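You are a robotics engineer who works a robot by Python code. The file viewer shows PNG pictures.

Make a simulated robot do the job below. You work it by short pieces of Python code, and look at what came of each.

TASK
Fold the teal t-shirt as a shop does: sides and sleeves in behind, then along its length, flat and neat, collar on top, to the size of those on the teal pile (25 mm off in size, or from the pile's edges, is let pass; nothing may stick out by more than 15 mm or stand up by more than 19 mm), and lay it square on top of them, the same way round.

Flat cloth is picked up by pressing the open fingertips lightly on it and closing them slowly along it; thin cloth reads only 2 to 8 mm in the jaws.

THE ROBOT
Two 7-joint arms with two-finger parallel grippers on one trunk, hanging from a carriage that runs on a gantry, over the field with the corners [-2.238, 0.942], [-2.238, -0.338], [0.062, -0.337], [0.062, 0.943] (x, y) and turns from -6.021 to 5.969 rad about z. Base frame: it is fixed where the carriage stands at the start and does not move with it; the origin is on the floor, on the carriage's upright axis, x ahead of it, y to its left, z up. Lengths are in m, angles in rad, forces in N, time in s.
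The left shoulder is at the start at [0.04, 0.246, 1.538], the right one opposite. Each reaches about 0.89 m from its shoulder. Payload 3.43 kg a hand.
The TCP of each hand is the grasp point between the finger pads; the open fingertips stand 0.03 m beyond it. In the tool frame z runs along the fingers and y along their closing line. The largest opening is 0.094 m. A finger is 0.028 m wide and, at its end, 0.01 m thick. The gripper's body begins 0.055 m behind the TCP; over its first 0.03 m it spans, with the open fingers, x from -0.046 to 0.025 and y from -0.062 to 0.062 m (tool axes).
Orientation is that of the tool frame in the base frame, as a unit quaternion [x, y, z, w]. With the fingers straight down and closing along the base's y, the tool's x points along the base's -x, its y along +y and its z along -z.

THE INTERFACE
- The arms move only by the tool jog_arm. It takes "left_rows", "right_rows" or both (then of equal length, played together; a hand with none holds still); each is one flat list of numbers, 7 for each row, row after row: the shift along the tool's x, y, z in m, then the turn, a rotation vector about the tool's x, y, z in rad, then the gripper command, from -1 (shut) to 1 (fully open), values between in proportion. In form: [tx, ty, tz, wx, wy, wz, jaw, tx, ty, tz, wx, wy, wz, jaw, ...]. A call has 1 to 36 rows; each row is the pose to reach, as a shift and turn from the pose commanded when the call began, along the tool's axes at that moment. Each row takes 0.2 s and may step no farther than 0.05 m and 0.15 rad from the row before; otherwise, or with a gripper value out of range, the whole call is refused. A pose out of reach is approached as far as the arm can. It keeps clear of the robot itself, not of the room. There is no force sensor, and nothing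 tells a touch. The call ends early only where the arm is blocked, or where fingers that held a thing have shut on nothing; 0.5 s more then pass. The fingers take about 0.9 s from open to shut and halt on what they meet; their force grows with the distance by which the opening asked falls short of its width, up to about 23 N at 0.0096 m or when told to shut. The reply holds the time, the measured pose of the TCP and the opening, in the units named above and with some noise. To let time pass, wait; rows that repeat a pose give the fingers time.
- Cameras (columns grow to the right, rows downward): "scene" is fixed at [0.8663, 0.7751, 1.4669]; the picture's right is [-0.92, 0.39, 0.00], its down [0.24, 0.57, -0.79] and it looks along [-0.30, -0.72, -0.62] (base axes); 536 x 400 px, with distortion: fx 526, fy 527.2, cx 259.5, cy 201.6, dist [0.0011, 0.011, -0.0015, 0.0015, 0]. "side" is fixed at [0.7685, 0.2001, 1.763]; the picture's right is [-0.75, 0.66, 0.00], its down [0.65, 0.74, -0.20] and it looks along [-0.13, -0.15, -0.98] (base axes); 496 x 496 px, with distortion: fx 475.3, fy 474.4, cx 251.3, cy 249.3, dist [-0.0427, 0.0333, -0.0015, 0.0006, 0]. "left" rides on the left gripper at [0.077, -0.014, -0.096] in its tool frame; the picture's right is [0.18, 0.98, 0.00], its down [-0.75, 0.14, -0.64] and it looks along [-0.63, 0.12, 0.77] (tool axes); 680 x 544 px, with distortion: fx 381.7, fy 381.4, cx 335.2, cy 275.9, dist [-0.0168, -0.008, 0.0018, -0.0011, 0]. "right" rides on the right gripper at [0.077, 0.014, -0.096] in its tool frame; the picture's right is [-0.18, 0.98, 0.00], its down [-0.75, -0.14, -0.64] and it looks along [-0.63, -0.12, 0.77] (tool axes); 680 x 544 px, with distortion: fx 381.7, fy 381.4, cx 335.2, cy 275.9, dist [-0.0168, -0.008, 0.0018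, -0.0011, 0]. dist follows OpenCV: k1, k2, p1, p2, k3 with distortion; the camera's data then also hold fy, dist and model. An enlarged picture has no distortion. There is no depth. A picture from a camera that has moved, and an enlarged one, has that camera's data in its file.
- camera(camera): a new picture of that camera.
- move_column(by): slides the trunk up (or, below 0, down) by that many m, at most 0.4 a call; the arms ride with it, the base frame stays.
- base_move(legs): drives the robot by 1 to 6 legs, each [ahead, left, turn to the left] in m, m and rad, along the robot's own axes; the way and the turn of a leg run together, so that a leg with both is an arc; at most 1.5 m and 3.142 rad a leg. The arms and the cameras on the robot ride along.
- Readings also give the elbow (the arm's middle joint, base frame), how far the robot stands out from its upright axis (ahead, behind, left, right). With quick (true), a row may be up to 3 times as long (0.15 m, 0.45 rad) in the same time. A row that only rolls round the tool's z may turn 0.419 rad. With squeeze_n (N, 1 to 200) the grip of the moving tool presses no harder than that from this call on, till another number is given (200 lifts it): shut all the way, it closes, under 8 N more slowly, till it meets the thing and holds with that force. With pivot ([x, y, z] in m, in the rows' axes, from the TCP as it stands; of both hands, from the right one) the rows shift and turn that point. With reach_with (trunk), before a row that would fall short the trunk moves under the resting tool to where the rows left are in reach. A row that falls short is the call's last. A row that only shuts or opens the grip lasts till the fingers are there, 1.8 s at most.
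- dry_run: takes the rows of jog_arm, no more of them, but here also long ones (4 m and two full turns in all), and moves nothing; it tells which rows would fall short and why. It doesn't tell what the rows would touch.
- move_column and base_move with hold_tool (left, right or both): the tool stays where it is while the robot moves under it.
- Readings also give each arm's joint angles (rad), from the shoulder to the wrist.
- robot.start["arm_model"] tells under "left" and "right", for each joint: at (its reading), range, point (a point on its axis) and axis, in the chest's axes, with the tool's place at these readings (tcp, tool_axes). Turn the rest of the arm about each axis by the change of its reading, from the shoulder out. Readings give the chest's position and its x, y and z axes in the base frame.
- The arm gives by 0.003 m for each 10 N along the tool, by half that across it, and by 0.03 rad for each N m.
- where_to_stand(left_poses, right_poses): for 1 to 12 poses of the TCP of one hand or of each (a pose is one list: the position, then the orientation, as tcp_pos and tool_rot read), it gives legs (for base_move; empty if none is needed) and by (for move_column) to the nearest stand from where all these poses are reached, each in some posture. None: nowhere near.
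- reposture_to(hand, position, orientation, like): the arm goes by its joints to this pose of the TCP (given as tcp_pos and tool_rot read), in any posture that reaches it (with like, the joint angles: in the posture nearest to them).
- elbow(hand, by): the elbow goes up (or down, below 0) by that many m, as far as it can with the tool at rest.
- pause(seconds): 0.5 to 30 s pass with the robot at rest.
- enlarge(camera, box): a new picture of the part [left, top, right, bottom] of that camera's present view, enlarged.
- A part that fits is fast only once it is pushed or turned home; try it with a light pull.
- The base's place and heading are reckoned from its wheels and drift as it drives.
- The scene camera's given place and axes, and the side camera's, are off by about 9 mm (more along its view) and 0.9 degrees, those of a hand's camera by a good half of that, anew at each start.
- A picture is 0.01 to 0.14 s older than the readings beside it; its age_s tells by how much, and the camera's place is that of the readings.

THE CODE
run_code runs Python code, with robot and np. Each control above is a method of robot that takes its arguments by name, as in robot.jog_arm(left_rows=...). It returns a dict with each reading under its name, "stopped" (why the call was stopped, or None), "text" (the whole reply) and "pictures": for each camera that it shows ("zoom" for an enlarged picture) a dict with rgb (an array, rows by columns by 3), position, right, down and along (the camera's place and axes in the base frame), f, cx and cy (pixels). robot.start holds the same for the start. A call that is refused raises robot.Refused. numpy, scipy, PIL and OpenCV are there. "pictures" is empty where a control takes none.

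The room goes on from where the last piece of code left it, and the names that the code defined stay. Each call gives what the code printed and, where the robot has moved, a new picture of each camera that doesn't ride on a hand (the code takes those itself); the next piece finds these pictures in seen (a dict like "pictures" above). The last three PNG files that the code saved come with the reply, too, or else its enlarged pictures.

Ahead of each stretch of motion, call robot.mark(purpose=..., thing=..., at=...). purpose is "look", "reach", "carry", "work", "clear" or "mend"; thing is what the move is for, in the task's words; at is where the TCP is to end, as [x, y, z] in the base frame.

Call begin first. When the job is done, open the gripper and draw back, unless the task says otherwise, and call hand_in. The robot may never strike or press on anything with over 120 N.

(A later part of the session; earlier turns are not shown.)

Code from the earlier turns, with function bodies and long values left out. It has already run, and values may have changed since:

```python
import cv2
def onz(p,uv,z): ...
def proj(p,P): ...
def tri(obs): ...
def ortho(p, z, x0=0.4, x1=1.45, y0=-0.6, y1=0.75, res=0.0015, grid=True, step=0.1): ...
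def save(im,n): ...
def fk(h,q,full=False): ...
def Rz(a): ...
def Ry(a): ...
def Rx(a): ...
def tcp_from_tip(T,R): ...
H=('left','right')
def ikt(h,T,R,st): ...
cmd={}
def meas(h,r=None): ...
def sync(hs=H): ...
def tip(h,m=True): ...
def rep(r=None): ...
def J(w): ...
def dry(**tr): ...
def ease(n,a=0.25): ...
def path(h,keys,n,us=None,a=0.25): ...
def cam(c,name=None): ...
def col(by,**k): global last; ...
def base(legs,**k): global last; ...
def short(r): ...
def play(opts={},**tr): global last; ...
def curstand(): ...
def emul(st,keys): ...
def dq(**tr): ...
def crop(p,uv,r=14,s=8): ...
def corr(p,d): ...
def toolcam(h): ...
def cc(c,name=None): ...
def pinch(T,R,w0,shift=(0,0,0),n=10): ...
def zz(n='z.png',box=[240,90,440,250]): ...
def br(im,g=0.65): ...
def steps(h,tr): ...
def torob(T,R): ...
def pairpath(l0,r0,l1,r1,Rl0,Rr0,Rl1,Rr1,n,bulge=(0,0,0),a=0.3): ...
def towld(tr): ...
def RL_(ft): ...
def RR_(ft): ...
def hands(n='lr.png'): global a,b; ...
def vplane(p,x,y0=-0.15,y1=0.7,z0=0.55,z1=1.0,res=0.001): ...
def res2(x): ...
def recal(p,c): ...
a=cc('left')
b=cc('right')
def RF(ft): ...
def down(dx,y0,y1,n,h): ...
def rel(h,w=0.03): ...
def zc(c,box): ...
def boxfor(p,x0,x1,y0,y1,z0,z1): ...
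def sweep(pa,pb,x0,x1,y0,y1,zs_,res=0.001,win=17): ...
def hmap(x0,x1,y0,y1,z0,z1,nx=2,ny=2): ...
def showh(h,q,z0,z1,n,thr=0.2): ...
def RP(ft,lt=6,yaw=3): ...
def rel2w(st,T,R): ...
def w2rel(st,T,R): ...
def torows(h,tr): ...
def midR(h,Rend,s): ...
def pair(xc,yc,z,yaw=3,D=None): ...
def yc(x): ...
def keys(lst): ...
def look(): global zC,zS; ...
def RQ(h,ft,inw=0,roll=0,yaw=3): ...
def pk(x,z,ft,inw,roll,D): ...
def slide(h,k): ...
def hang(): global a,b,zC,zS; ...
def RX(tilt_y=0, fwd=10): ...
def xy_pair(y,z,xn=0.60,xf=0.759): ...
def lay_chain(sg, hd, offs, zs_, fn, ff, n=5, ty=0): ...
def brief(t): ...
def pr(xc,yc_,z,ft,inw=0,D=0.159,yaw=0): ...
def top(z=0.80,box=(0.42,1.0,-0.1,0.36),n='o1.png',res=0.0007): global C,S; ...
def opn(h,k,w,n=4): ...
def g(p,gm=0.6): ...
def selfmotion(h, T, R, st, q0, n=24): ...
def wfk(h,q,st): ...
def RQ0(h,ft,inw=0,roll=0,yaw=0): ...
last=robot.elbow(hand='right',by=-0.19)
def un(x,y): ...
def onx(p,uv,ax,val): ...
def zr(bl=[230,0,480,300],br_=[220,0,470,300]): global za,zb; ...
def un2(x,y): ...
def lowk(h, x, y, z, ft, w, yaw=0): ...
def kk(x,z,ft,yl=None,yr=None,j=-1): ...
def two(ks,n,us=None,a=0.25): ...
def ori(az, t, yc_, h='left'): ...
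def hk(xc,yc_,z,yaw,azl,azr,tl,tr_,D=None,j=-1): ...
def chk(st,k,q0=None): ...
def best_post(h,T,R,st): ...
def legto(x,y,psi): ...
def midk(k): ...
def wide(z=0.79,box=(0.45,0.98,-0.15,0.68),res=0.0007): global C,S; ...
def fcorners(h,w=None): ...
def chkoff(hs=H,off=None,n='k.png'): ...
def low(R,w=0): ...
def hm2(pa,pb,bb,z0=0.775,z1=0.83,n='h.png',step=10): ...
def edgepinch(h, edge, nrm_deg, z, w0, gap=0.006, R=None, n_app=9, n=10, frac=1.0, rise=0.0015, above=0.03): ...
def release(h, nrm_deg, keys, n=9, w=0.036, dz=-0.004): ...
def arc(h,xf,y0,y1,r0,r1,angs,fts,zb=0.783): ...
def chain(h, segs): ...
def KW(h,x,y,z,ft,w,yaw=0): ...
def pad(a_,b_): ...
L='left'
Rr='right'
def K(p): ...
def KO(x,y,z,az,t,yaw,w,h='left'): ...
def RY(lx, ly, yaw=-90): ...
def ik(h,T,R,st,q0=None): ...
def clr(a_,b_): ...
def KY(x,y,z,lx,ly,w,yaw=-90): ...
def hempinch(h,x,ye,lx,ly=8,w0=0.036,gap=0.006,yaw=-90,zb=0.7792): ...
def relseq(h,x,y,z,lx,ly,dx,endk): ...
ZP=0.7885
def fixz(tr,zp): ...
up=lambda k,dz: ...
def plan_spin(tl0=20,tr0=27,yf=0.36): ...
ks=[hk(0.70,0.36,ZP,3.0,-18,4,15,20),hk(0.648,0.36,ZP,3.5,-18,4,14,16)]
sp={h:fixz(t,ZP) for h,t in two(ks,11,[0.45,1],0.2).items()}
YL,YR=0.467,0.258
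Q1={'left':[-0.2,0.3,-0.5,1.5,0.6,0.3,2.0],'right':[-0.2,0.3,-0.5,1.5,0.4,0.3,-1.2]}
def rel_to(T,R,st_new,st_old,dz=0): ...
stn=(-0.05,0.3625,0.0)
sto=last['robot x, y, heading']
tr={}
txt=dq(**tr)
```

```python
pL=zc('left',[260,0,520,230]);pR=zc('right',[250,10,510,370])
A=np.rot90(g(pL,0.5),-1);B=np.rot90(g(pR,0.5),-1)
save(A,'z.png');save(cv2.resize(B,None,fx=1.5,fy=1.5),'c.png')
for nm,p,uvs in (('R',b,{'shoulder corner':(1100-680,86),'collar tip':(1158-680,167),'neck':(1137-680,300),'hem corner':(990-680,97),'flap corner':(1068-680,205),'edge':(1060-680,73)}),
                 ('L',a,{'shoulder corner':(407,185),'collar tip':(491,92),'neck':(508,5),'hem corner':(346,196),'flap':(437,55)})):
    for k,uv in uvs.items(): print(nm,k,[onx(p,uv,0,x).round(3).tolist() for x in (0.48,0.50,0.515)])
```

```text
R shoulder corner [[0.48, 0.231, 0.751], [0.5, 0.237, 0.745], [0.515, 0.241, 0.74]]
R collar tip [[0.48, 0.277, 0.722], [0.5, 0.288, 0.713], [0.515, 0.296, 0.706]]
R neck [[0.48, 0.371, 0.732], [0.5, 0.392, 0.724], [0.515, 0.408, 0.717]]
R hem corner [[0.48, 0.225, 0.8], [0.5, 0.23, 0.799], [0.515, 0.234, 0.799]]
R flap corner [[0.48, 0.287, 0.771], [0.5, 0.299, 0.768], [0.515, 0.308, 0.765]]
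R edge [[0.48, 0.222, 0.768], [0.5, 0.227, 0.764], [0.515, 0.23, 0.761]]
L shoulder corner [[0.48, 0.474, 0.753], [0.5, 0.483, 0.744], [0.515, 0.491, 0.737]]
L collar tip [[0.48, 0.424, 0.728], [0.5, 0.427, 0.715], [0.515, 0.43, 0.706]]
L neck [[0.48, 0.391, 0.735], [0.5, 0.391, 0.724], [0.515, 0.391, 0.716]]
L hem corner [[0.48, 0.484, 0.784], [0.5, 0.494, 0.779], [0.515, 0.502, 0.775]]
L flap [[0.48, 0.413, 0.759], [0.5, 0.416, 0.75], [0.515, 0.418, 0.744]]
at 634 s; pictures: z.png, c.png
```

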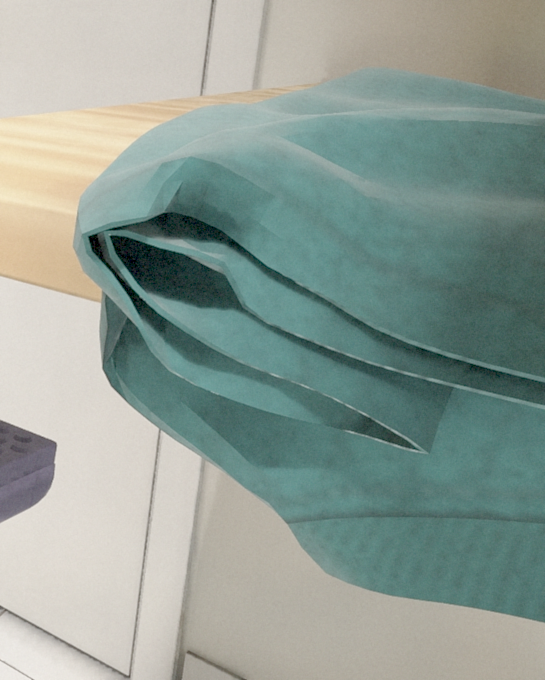

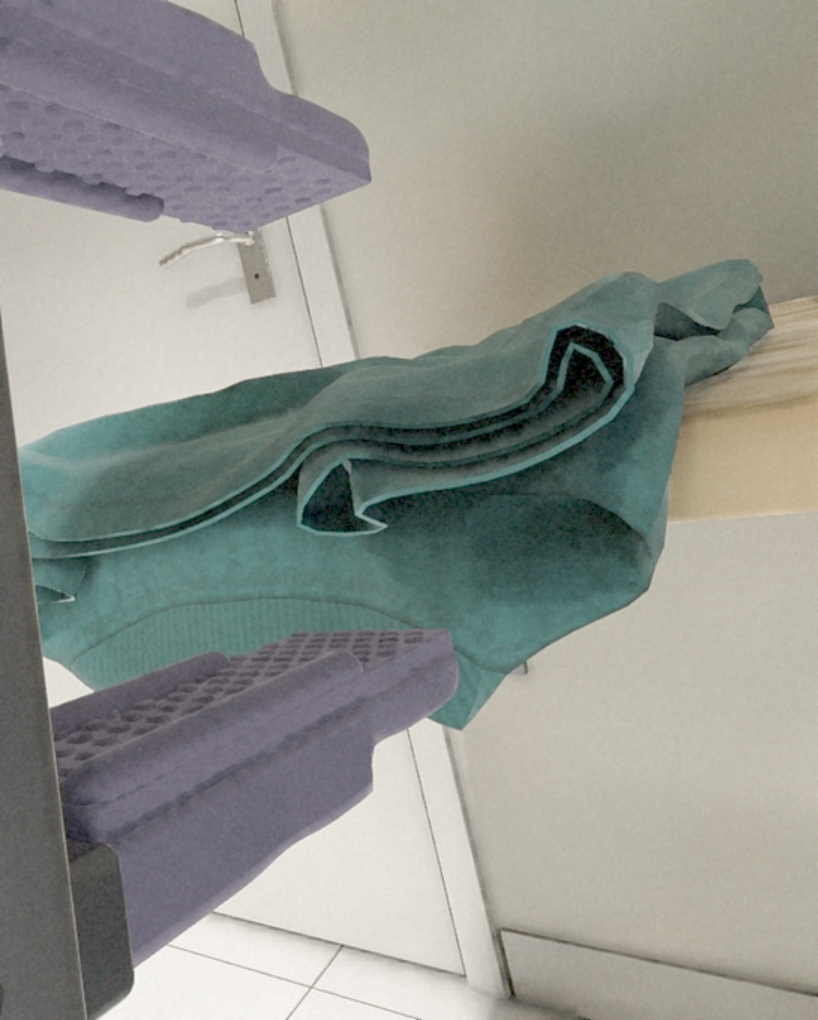

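```python
print('table face R cam',[onx(b,uv,0,0.523).round(4).tolist() for uv in ((1062-680,20),(1065-680,65),(995-680,20))],'L cam',[onx(a,uv,0,0.523).round(4).tolist() for uv in ((374,195),(337,335),(337,205),(308,335))])
def LK(x,z,ft,w): return {L:lowk(L,x,YL,z,ft,w),Rr:lowk(Rr,x,YR,z,ft,w)}
W_=0.092
s1=two([LK(0.445,0.728,90,W_),LK(0.49,0.719,92,W_),LK(0.53,0.719,92,W_),LK(0.545,0.723,90,W_),LK(0.546,0.733,88,W_)],14)
print({h:steps(h,s1[h]) for h in H},dq(**s1))
```

```text
table face R cam [[0.523, 0.2082, 0.7555], [0.523, 0.2287, 0.7562], [0.523, 0.2018, 0.7883]] L cam [[0.523, 0.5038, 0.754], [0.523, 0.643, 0.7531], [0.523, 0.5136, 0.7772], [0.523, 0.6433, 0.7789]]
{'left': (np.float64(0.014), 0.055), 'right': (np.float64(0.0141), 0.055)} every row is in reach
at 634 s; pictures: scene, side
```

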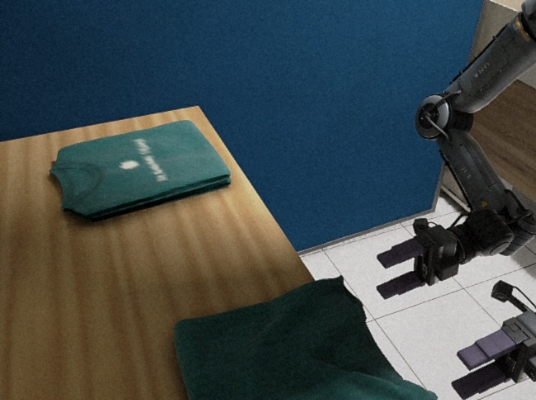

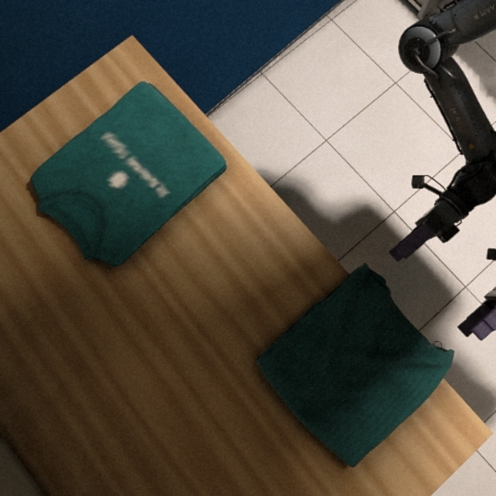

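```python
robot.mark(purpose='reach',thing='open end of the folded teal t-shirt',at=[0.50,0.3625,0.775])
s1=two([LK(0.445,0.728,90,W_),LK(0.49,0.719,92,W_),LK(0.53,0.719,92,W_),LK(0.544,0.723,90,W_),LK(0.545,0.731,88,W_)],14)
play(**s1);rep();hands()
```

```text
t 637.1 stopped None base [-0.0456, 0.3662, -0.005] chest [-0.0494, 0.3639, 1.1892] out [0.6, 0.09, 0.41, 0.42]
  left tip [0.546  0.4662 0.7765] err [-0.6 -0.7 -0.5] rot err [-0.006 -0.003 -0.002] w 0.0918 q [0.318, 0.335, -1.187, 1.428, 1.03, -0.258, 2.059] el [0.105, 0.694, 0.8799]
  right tip [0.5464 0.2583 0.7766] err [-0.2  0.4 -0.4] rot err [ 0.006 -0.001 -0.004] w 0.0911 q [0.349, 0.351, -1.237, 1.426, 1.058, -0.291, -1.056] el [0.112, 0.029, 0.884]
at 637 s; pictures: scene, side, lr.png
```

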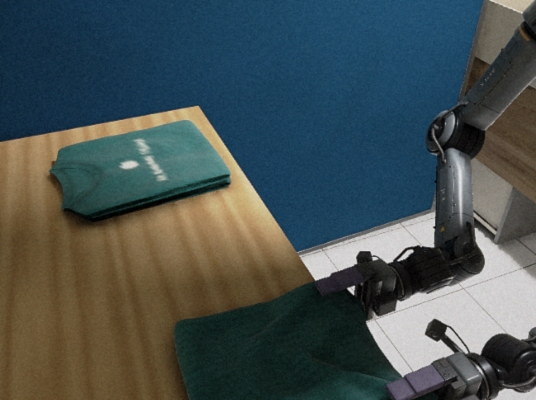

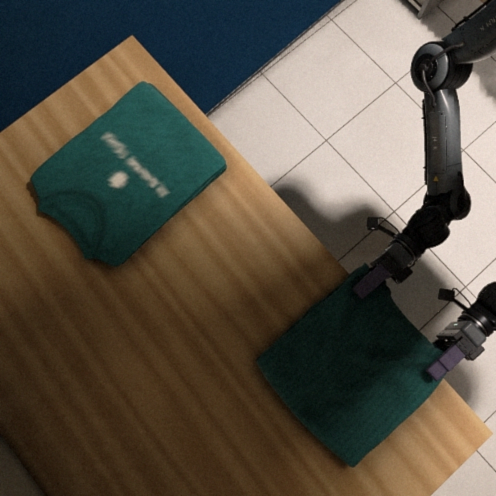

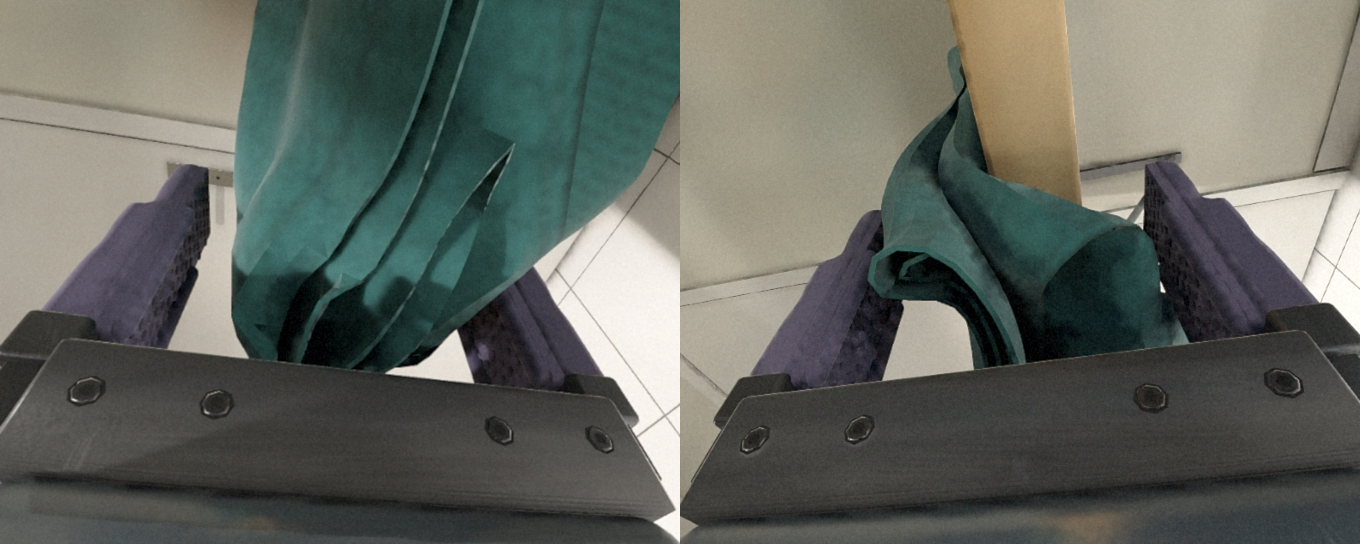

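```python
s2=two([LK(0.540,0.740,87,0.09),LK(0.527,0.745,84,0.088),LK(0.516,0.749,82,0.084),LK(0.512,0.763,84,0.07),LK(0.510,0.777,88,0.05)],10,[0.2,0.4,0.58,0.8,1],0.15)
txt=dq(**s2);print({h:steps(h,s2[h]) for h in H},brief(txt))
for T,R,j in s2[L]:
    w=(j+1)/2*0.094;print((T-np.array([R[0,1],0,R[2,1]])*np.sign(R[2,1])*w/2).round(4),end=' ')
if 'every row' in txt:
    play(**s2);rep();hands()
    S=cc('side');pS=zc('side',boxfor(S,0.42,0.62,0.19,0.53,0.78,0.80));save(br(ortho(pS,0.79,0.42,0.62,0.19,0.53,0.0003,step=0.02),0.5),'o1.png')
```

```text
{'left': (np.float64(0.0073), 0.039), 'right': (np.float64(0.0073), 0.039)} every row is in reach
[0.5444 0.467  0.7335] [0.5415 0.467  0.7385] [0.5361 0.467  0.7421] [0.528  0.467  0.7447] [0.5204 0.467  0.7472] [0.5152 0.467  0.7508] [0.5131 0.467  0.7585] [0.5116 0.467  0.7662] [0.5105 0.467  0.774 ] [0.51  0.467 0.777] t 639.7 stopped None base [-0.0456, 0.3662, -0.005] chest [-0.0495, 0.3639, 1.1894] out [0.56, 0.09, 0.43, 0.43]
  left tip [0.5106 0.4666 0.8015] err [-0.3 -0.3 -0.3] rot err [-0.001  0.004 -0.003] w 0.0518 q [0.26, 0.394, -1.197, 1.62, 1.089, -0.297, 1.939] el [0.085, 0.713, 0.879]
  right tip [0.5104 0.2581 0.8011] err [-0.5  0.1 -0.9] rot err [-0.004 -0.003  0.   ] w 0.0533 q [0.314, 0.415, -1.281, 1.602, 1.147, -0.328, -1.166] el [0.098, 0.009, 0.886]
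at 640 s; pictures: scene, side, lr.png, o1.png
```

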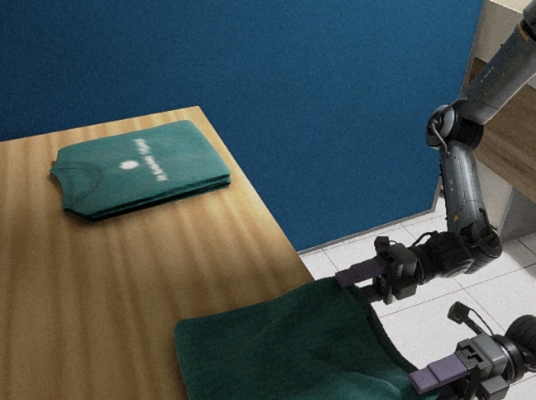

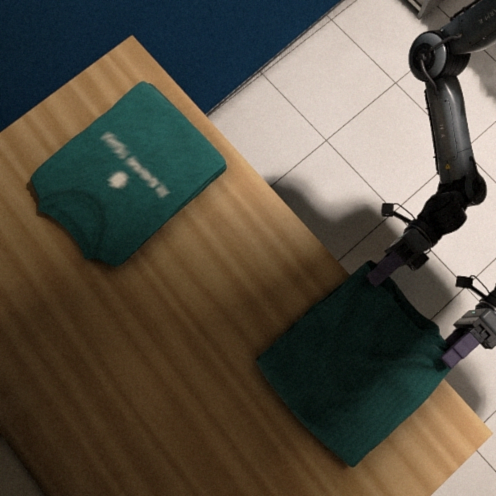

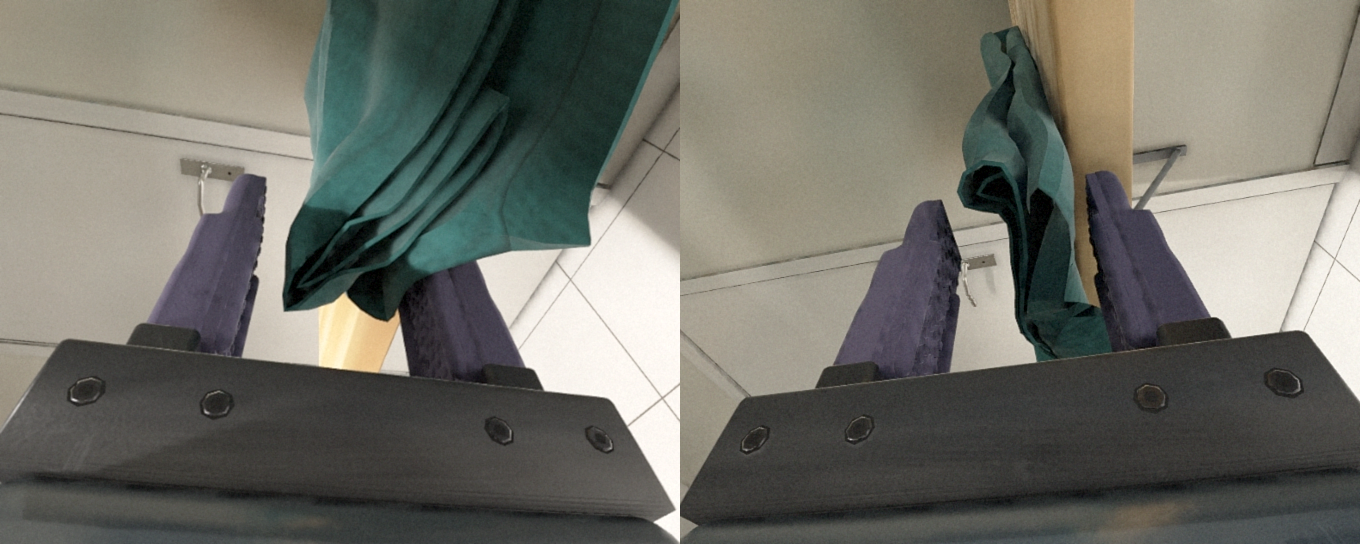

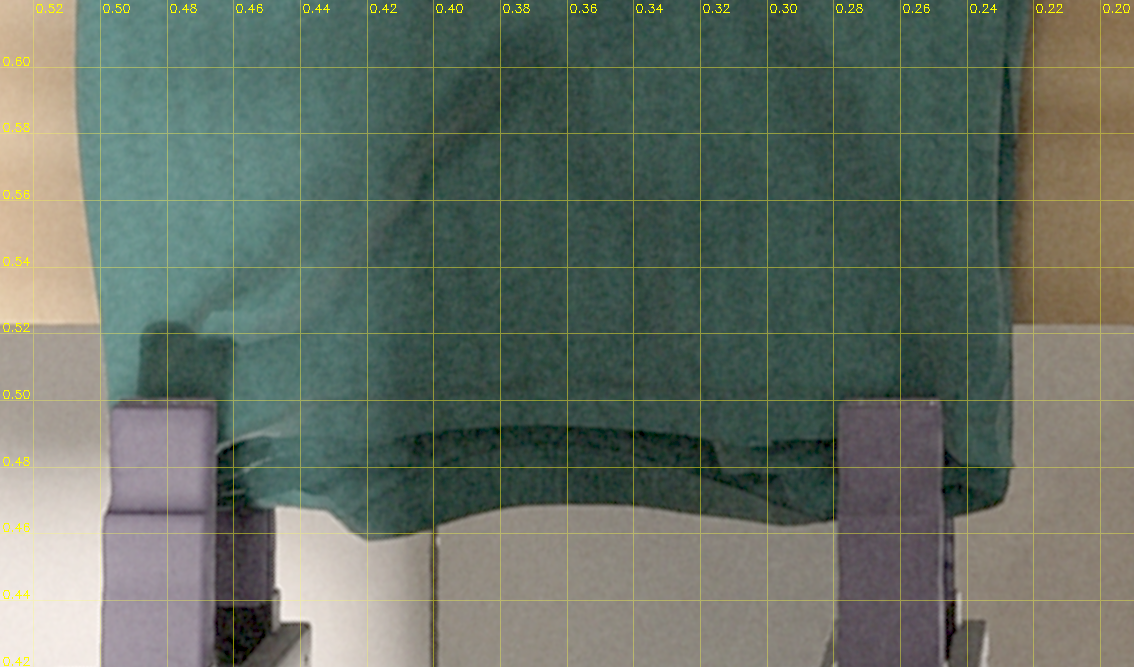

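```python
ws=[0.042,0.033,0.024,0.016,0.009]
tr={h:[lowk(h,0.510,y,0.778,88,w) for w in ws] for h,y in ((L,YL),(Rr,YR))}
for h in H: tr[h]+=[(tr[h][-1][0],tr[h][-1][1],-1)]*4
play(**tr);rep();hands();zz()
for st in ((-0.049,0.3625,0,1.19),(-0.049,0.3625,0,1.45),(0.058,0.3625,0,1.45)):
    s=str(st)
    for x,z,ft in ((0.53,0.86,80),(0.56,0.90,70),(0.575,0.92,60),(0.58,1.14,70),(0.60,1.14,60),(0.62,1.14,50)):
        ql,ml,sl=ik(L,(x,YL,z),RQ0(L,ft),st,Q1[L]);s+=' | %.2f'%ml
    print(s)
```

```text
t 643.6 stopped None base [-0.0456, 0.3662, -0.005] chest [-0.0492, 0.364, 1.189] out [0.56, 0.09, 0.42, 0.43]
  left tip [0.51   0.4665 0.7823] err [-0.2 -0.4 -0.2] rot err [-0.002 -0.003 -0.002] w 0.0104 q [0.258, 0.375, -1.213, 1.545, 1.096, -0.255, 1.988] el [0.084, 0.707, 0.877]
  right tip [0.5104 0.2584 0.7833] err [0.2 0.4 0.7] rot err [ 0.002 -0.005 -0.   ] w 0.0094 q [0.302, 0.394, -1.279, 1.539, 1.138, -0.291, -1.122] el [0.095, 0.015, 0.882]
(-0.049, 0.3625, 0, 1.19) | 0.60 | 0.59 | 0.58 | 0.45 | 0.35 | 0.22
(-0.049, 0.3625, 0, 1.45) | 0.45 | 0.60 | 0.60 | 0.60 | 0.60 | 0.60
(0.058, 0.3625, 0, 1.45) | 0.53 | 0.60 | 0.60 | 0.40 | 0.44 | 0.50
at 644 s; pictures: scene, side, lr.png, z.png
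```

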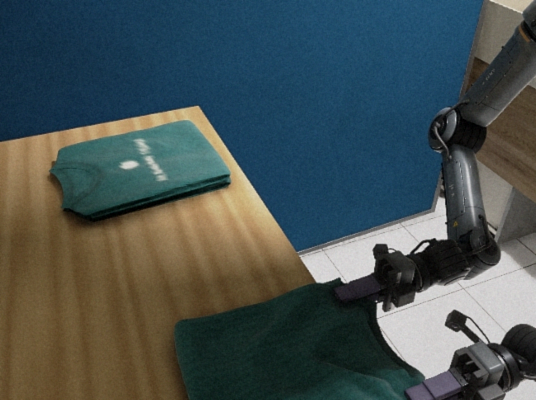

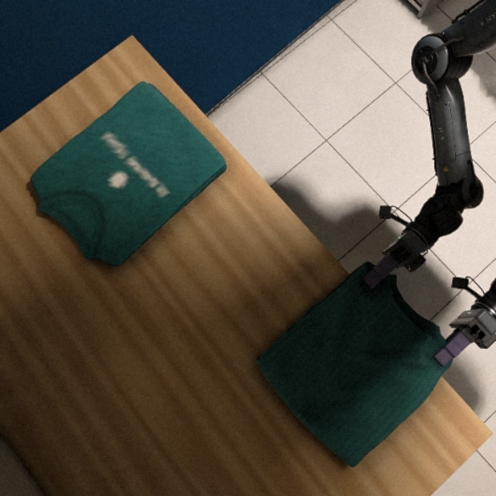

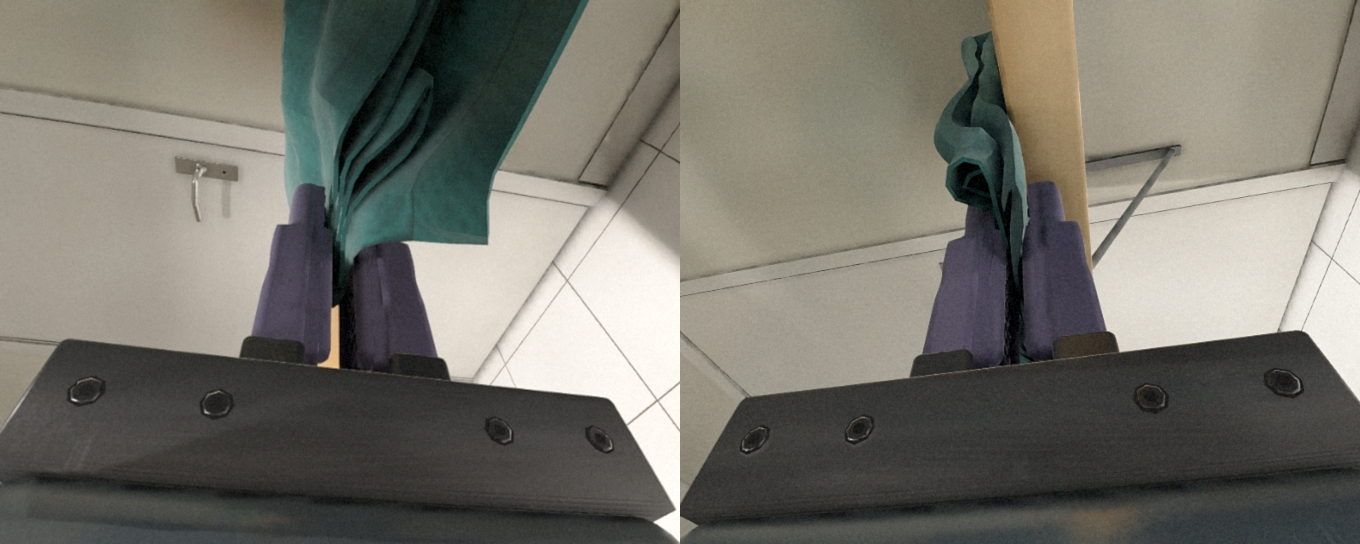

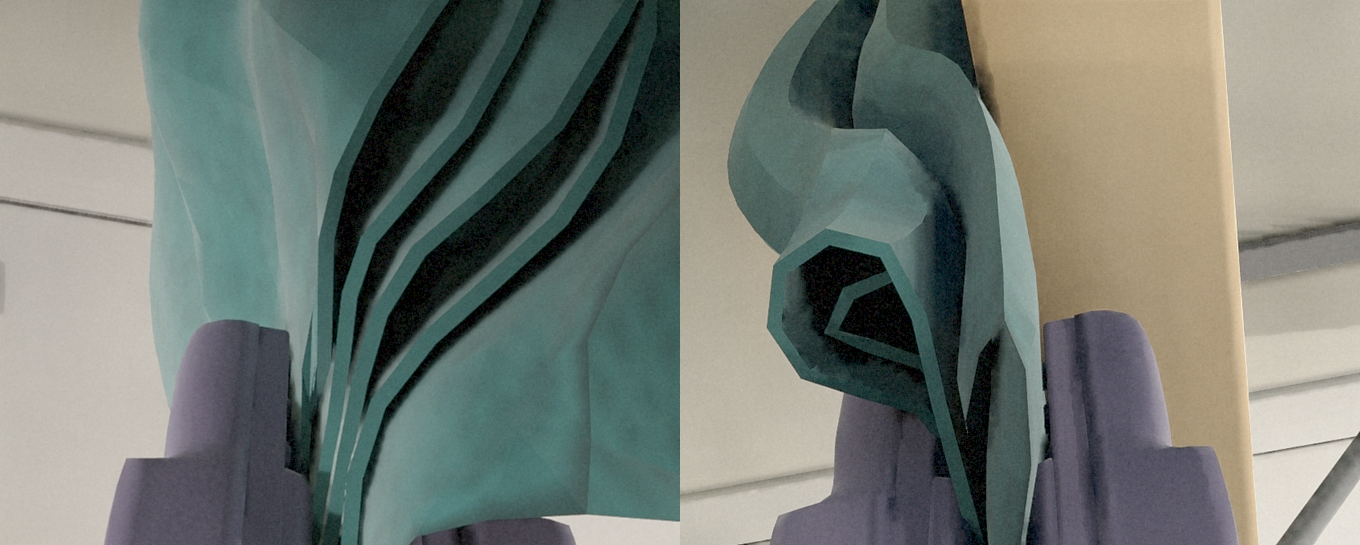

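```python
def G2(x,z,ft,D=0.215,yc_=0.3625,yaw=0,j=-1):
    l,r=pair(x,yc_,z,yaw,D);return {L:(l,RQ0(L,ft,0,0,yaw),j),Rr:(r,RQ0(Rr,ft,0,0,yaw),j)}
tr=two([G2(0.528,0.83,82,0.212),G2(0.562,0.895,70),G2(0.60,0.955,58)],12)
txt=dq(**tr);print({h:steps(h,tr[h]) for h in H},brief(txt))
if 'every row' in txt:
    robot.mark(purpose='carry',thing='the folded teal t-shirt',at=[0.83,-0.241,0.86])
    if play(**tr): col(0.19)
    rep();hands()
    C=cc('scene');pC=zc('scene',[236,120,536,400]);save(cv2.resize(g(pC,0.5),None,fx=1.6,fy=1.6),'c.png')
```

```text
{'left': (np.float64(0.0225), 0.061), 'right': (np.float64(0.0225), 0.061)} every row is in reach
col None
t 650.3 stopped None base [-0.0457, 0.3662, -0.005] chest [-0.0496, 0.364, 1.3792] out [0.66, 0.09, 0.39, 0.4]
  left tip [0.5992 0.4699 1.1431] err [0. 0. 0.] rot err [0. 0. 0.] w 0.0104 q [0.518, 0.274, -0.721, 1.874, 0.51, -1.295, 1.833] el [0.175, 0.682, 1.103]
  right tip [0.5994 0.2555 1.1435] err [0. 0. 0.] rot err [0. 0. 0.] w 0.009 q [0.525, 0.298, -0.717, 1.881, 0.426, -1.304, -1.227] el [0.176, 0.038, 1.106]
at 651 s; pictures: scene, side, lr.png, c.png
```

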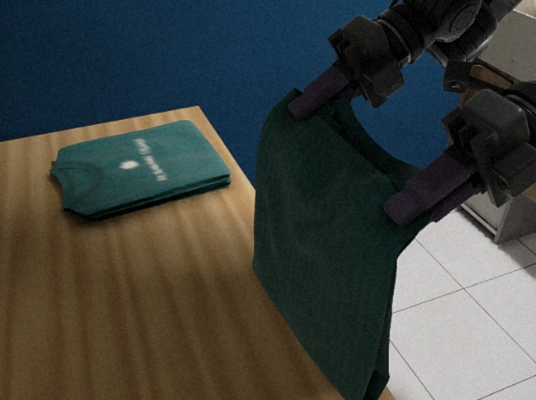

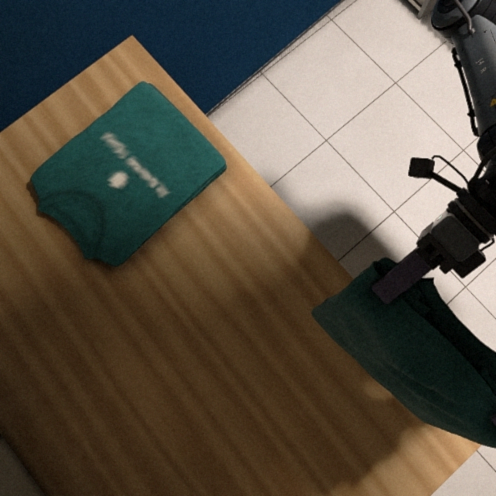

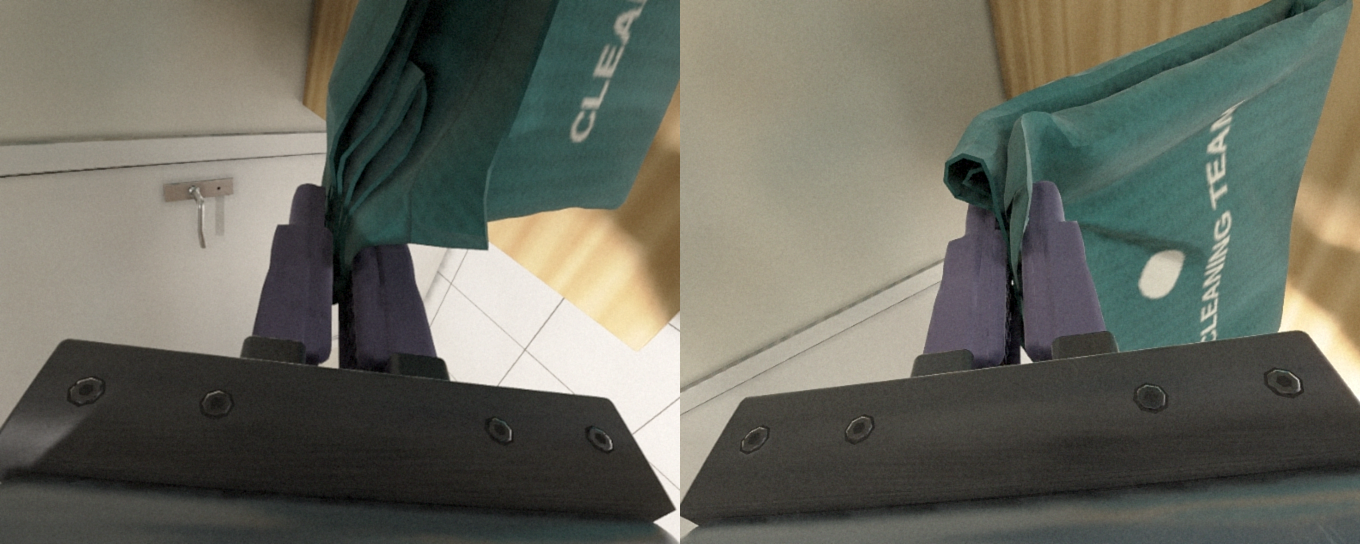

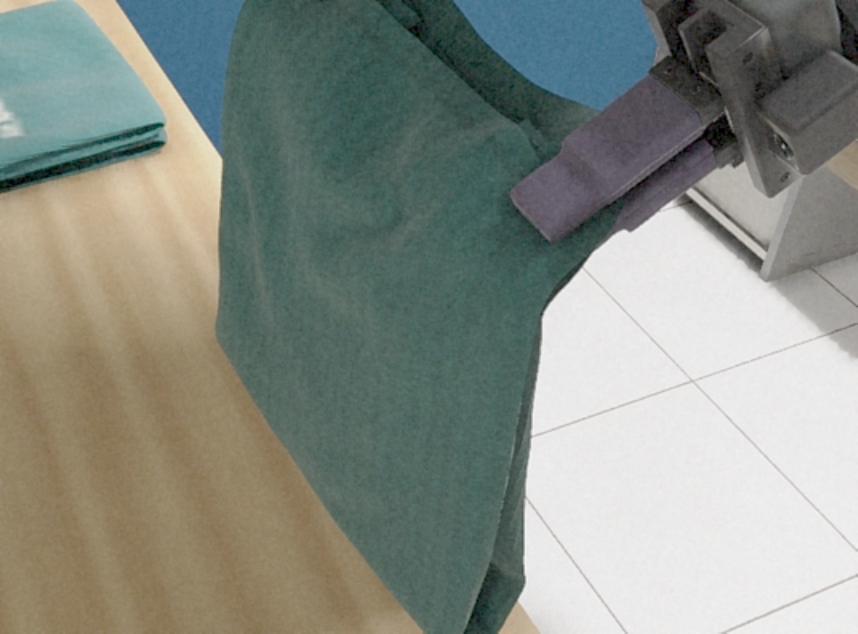

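```python
C=cc('scene');S=cc('side')
print('R corner',tri([(C,(254,268)),(b,(655,4))]))
print('L corner on planes',[onx(a,(620,207),0,x).round(3).tolist() for x in (0.58,0.60,0.62)],[onx(a,(679,100),0,x).round(3).tolist() for x in (0.58,0.60,0.62)])
print('R cam bottom',[[onx(b,uv,0,x).round(3).tolist() for x in (0.58,0.60,0.62)] for uv in ((668,10),(620,190),(600,330))])
print('scene bottom',[[onx(C,uv,0,x).round(3).tolist() for x in (0.60,0.62)] for uv in ((254,268),(300,340),(345,398))])
```

```text
R corner (array([0.63884642, 0.22930121, 0.87295849]), [0.009098109194681632, 0.009098109194681672])
L corner on planes [[0.58, 0.485, 0.92], [0.6, 0.508, 0.842], [0.62, 0.531, 0.765]] [[0.58, 0.415, 0.947], [0.6, 0.42, 0.877], [0.62, 0.424, 0.807]]
R cam bottom [[[0.58, 0.22, 0.976], [0.6, 0.228, 0.927], [0.62, 0.237, 0.878]], [[0.58, 0.31, 0.971], [0.6, 0.338, 0.921], [0.62, 0.366, 0.871]], [[0.58, 0.469, 0.922], [0.6, 0.532, 0.861], [0.62, 0.595, 0.801]]]
scene bottom [[[0.6, 0.109, 0.752], [0.62, 0.159, 0.806]], [[0.6, 0.307, 0.773], [0.62, 0.342, 0.825]], [[0.6, 0.443, 0.812], [0.62, 0.468, 0.861]]]
at 651 s; pictures: none, as the robot has not moved
```

```python
robot.mark(purpose='carry',thing='the folded teal t-shirt',at=[0.56,-0.255,1.12])
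base([legto(-0.047,-0.12,0.0)]);rep();chkoff();hands()
```

```text
base None
t 654.2 stopped None base [-0.0492, -0.1194, 0.003] chest [-0.049, -0.1201, 1.3793] out [0.66, 0.09, 0.39, 0.4]
  left tip [ 0.5995 -0.0114  1.1441] err [0. 0. 0.] rot err [0. 0. 0.] w 0.0104 q [0.52, 0.274, -0.721, 1.876, 0.51, -1.297, 1.833] el [0.175, 0.199, 1.103]
  right tip [ 0.6007 -0.226   1.1442] err [0. 0. 0.] rot err [0. 0. 0.] w 0.009 q [0.525, 0.298, -0.716, 1.881, 0.424, -1.304, -1.227] el [0.178, -0.445, 1.106]
at 655 s; pictures: scene, side, k.png, lr.png
```

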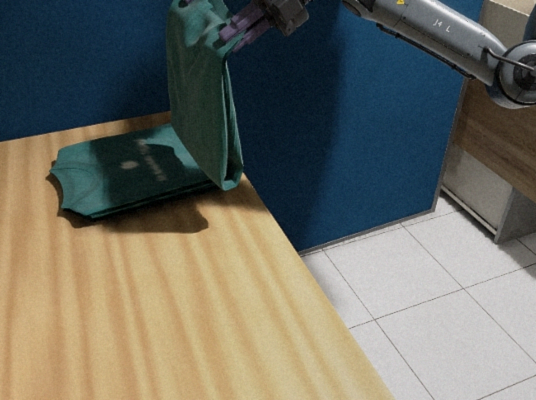

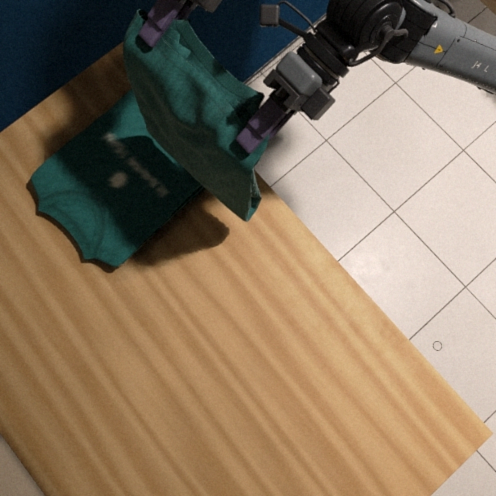

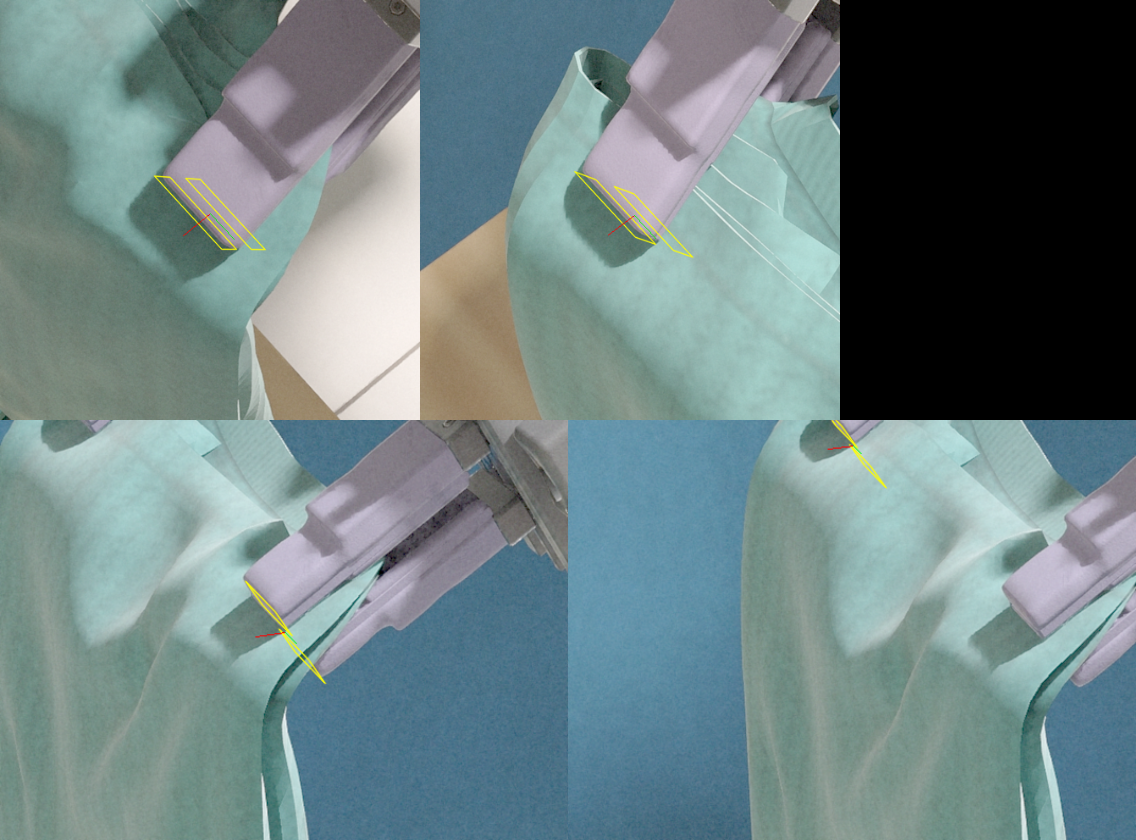

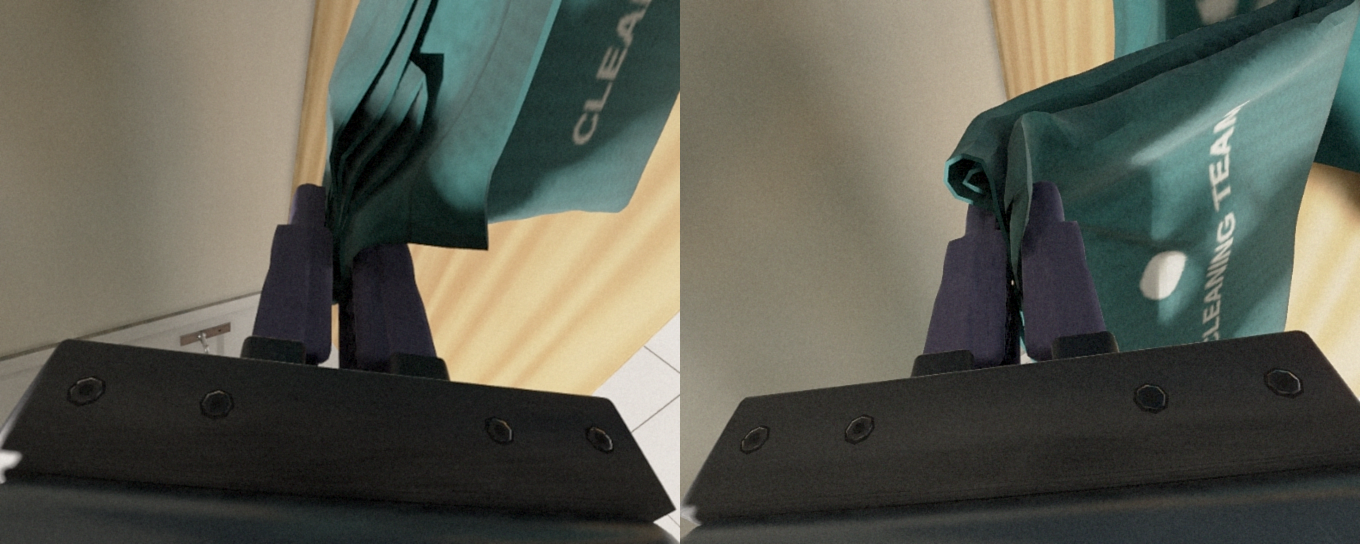

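```python
C=cc('scene');S=cc('side')
pC=zc('scene',[195,145,265,205]);pS=zc('side',[220,165,285,230])
h_=396
save(np.hstack([g(pC,0.45),g(pS,0.45)[:pC['rgb'].shape[0]] if 0 else cv2.resize(g(pS,0.45),(pC['rgb'].shape[0],pC['rgb'].shape[0]))]),'z.png')
print(pC['rgb'].shape,pS['rgb'].shape)
```

```text
(396, 536, 3) (496, 496, 3)
at 655 s; pictures: z.png
```

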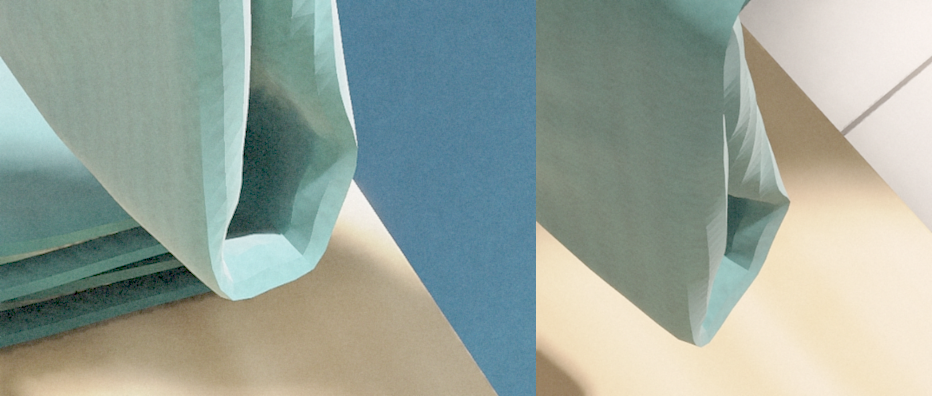

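```python
k=496/396
for nm,uc,us_ in (('front kink',(230,297),(700-536,344)),('bottom',(313,268),(742-536,295)),('rear kink',(356,150),(789-536,202))):
    print(nm,tri([(pC,uc),(pS,(us_[0]*k,us_[1]*k))]))
print('L cam corner',tri([(a,(620,208)),(pC,(300,275))]))
print('R corner',tri([(b,(660,5)),(C,(172,124))]))
```

```text
front kink (array([0.62382573, 0.01835513, 0.88028714]), [0.0006091195700878969, 0.0006091195700874944])
bottom (array([0.60088041, 0.01583121, 0.88183599]), [0.0034583743677941703, 0.0034583743677940285])
rear kink (array([0.58046863, 0.00859126, 0.91342626]), [0.00042711589915763934, 0.0004271158991575849])
L cam corner (array([0.59546997, 0.01505951, 0.87744881]), [0.005239280576810801, 0.0052392805768107596])
R corner (array([ 0.63933695, -0.25125406,  0.87863246]), [0.01260555431850077, 0.012605554318500986])
at 655 s; pictures: none, as the robot has not moved
```

```python
ycl=lambda x:-0.2565+(x-0.57)*0.058
def GP(x,z,ft,D=0.215,dy=0,yaw=3,j=-1): return G2(x,z,ft,D,ycl(x)+dy,yaw,j)
tr=two([G2(0.582,1.14,57,0.215,-0.20,2),GP(0.568,1.125,56),GP(0.567,1.098,56)],18,[0.42,0.78,1],0.35)
txt=dq(**tr);print({h:steps(h,tr[h]) for h in H},brief(txt))
if 'every row' in txt:
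    robot.mark(purpose='carry',thing='the folded teal t-shirt (onto the teal pile)',at=[0.545,-0.2567,1.11])
    play(**tr);rep()
    C=cc('scene');S=cc('side')
    pC=zc('scene',[140,70,290,210]);pS=zc('side',[120,60,270,210]);hands()
    save(np.hstack([cv2.resize(g(pC,0.5),(671,496)),g(pS,0.5)]),'z.png')
```

```text
{'left': (np.float64(0.0173), 0.007), 'right': (np.float64(0.017), 0.006)} every row is in reach
t 658.8 stopped None base [-0.0492, -0.1197, 0.003] chest [-0.049, -0.1202, 1.3791] out [0.63, 0.09, 0.33, 0.36]
  left tip [ 0.5613 -0.1493  1.0982] err [-0.   0.1  0.2] rot err [-0.001  0.003 -0.003] w 0.0104 q [0.86, 0.162, -1.363, 1.644, 0.867, -1.459, 2.098] el [0.251, 0.152, 1.163]
  right tip [ 0.5725 -0.3637  1.0978] err [-0.1  0.4 -0.2] rot err [-0.002  0.001 -0.004] w 0.009 q [0.15, -0.051, 0.086, 2.007, -0.169, -1.18, -1.536] el [0.073, -0.352, 1.049]
at 659 s; pictures: scene, side, lr.png, z.png
```

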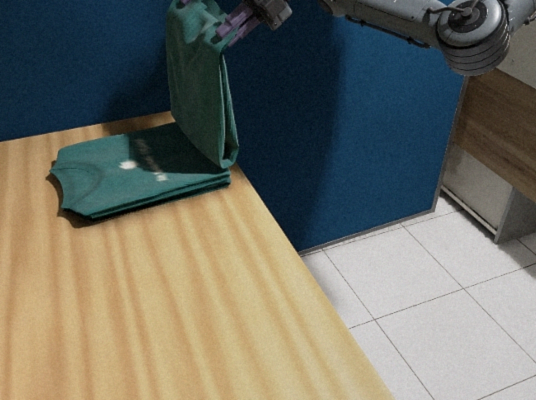

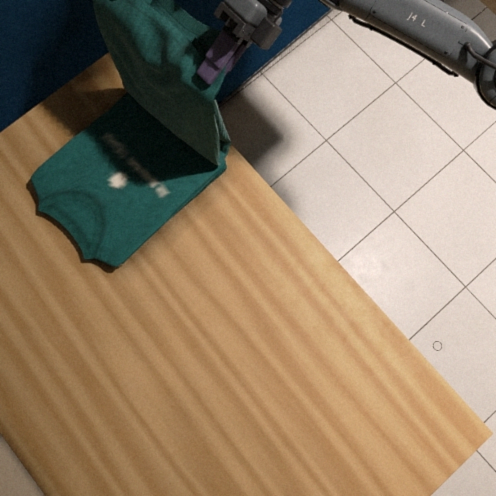

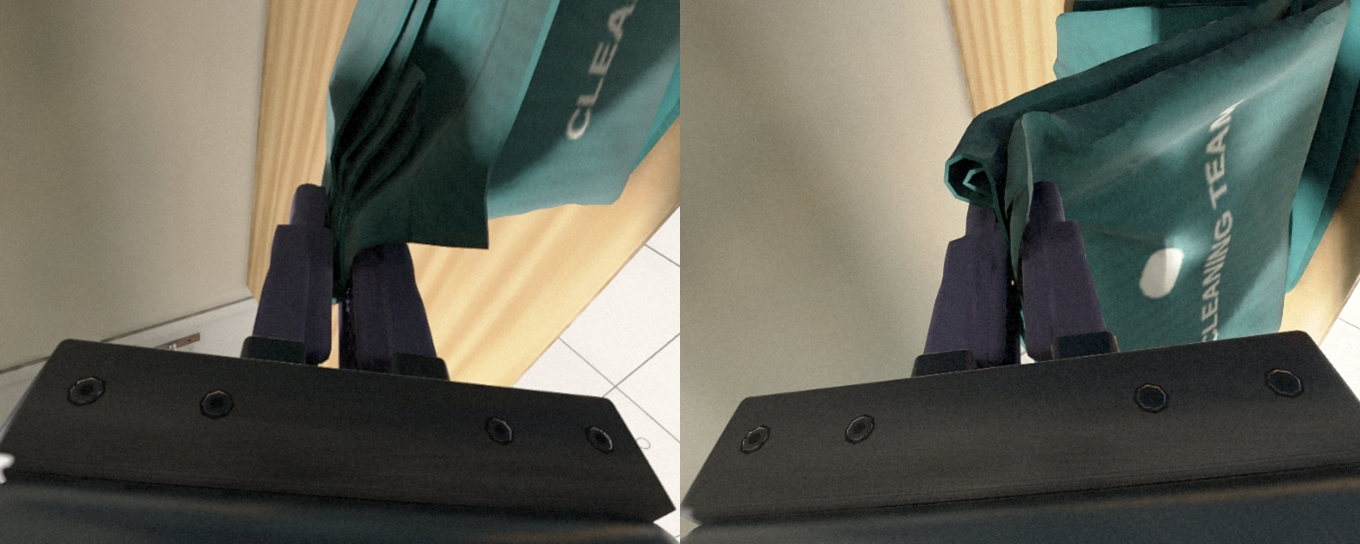

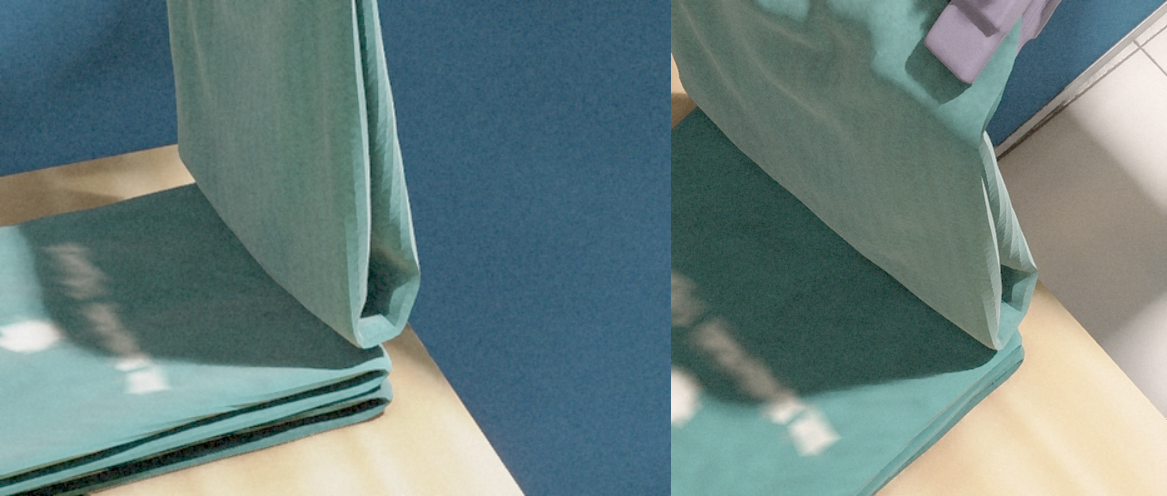

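```python
kc=pC['rgb'].shape[1]/671
print(pC['rgb'].shape,pS['rgb'].shape)
print('L front kink',tri([(pC,(359*kc,346*kc)),(pS,(995-671,348))]))
print('L rear kink',tri([(pC,(419*kc,275*kc)),(pS,(1038-671,272))]))
print('R front kink',tri([(pC,(181*kc,160*kc)),(pS,(682-671,92))]))
print('pile corner top',tri([(pC,(388*kc,364*kc)),(pS,(1019-671,338))]))
```

```text
(396, 536, 3) (496, 496, 3)
L front kink (array([ 0.58278354, -0.12223549,  0.83159403]), [0.0008782611720357084, 0.000878261172035723])
L rear kink (array([ 0.53915289, -0.13087878,  0.86690239]), [0.00010319307555570332, 0.00010319307555578385])
R front kink (array([ 0.62317103, -0.391203  ,  0.83069225]), [0.002012593479282182, 0.002012593479282116])
pile corner top (array([ 0.56351223, -0.12404814,  0.81245196]), [0.00026045981809990406, 0.00026045981809964835])
at 659 s; pictures: none, as the robot has not moved
```

```python
t1=two([GP(0.556,1.096,56,dy=0.003,yaw=-2.5),GP(0.556,1.080,56,dy=0.003,yaw=-2.8)],8,[0.6,1],0.4)
c0={h:cmd[h] for h in H}
for h in H: cmd[h]=(tcp_from_tip(t1[h][-1][0],t1[h][-1][1]),t1[h][-1][1])
t2=two([GP(0.595,1.071,50,dy=0.002,yaw=-0.5),GP(0.635,1.052,45,dy=0.001,yaw=1.5),GP(0.678,1.018,41,yaw=3)],11,None,0.25)
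for h in H: cmd[h]=c0[h]
tr={h:t1[h]+t2[h] for h in H}
txt=dq(**tr);print({h:steps(h,tr[h]) for h in H},brief(txt))
if 'every row' in txt:
    robot.mark(purpose='carry',thing='the folded teal t-shirt (lay it on the teal pile)',at=[0.83,-0.241,0.87])
    play(**tr);rep()
    C=cc('scene');S=cc('side')
    pC=zc('scene',[120,70,270,210]);pS=zc('side',[100,50,260,210]);hands()
    save(np.hstack([cv2.resize(g(pC,0.5),(671,496)),g(pS,0.5)]),'z.png')
```

```text
{'left': (np.float64(0.0153), 0.045), 'right': (np.float64(0.0177), 0.042)} every row is in reach
t 663.3 stopped None base [-0.0492, -0.1197, 0.003] chest [-0.0491, -0.1202, 1.379] out [0.74, 0.09, 0.31, 0.35]
  left tip [ 0.672  -0.1432  1.0181] err [-0.3 -0.2  0.2] rot err [-0.001  0.001 -0.006] w 0.0101 q [0.742, -0.175, -0.698, 1.037, 0.356, -1.166, 1.984] el [0.2311, 0.048, 1.152]
  right tip [ 0.6837 -0.3576  1.0178] err [ 0.   0.1 -0.2] rot err [-0.003 -0.002 -0.004] w 0.009 q [0.518, 0.012, 0.007, 1.372, -0.105, -1.171, -1.515] el [0.187, -0.37, 1.1]
at 664 s; pictures: scene, side, lr.png, z.png
```

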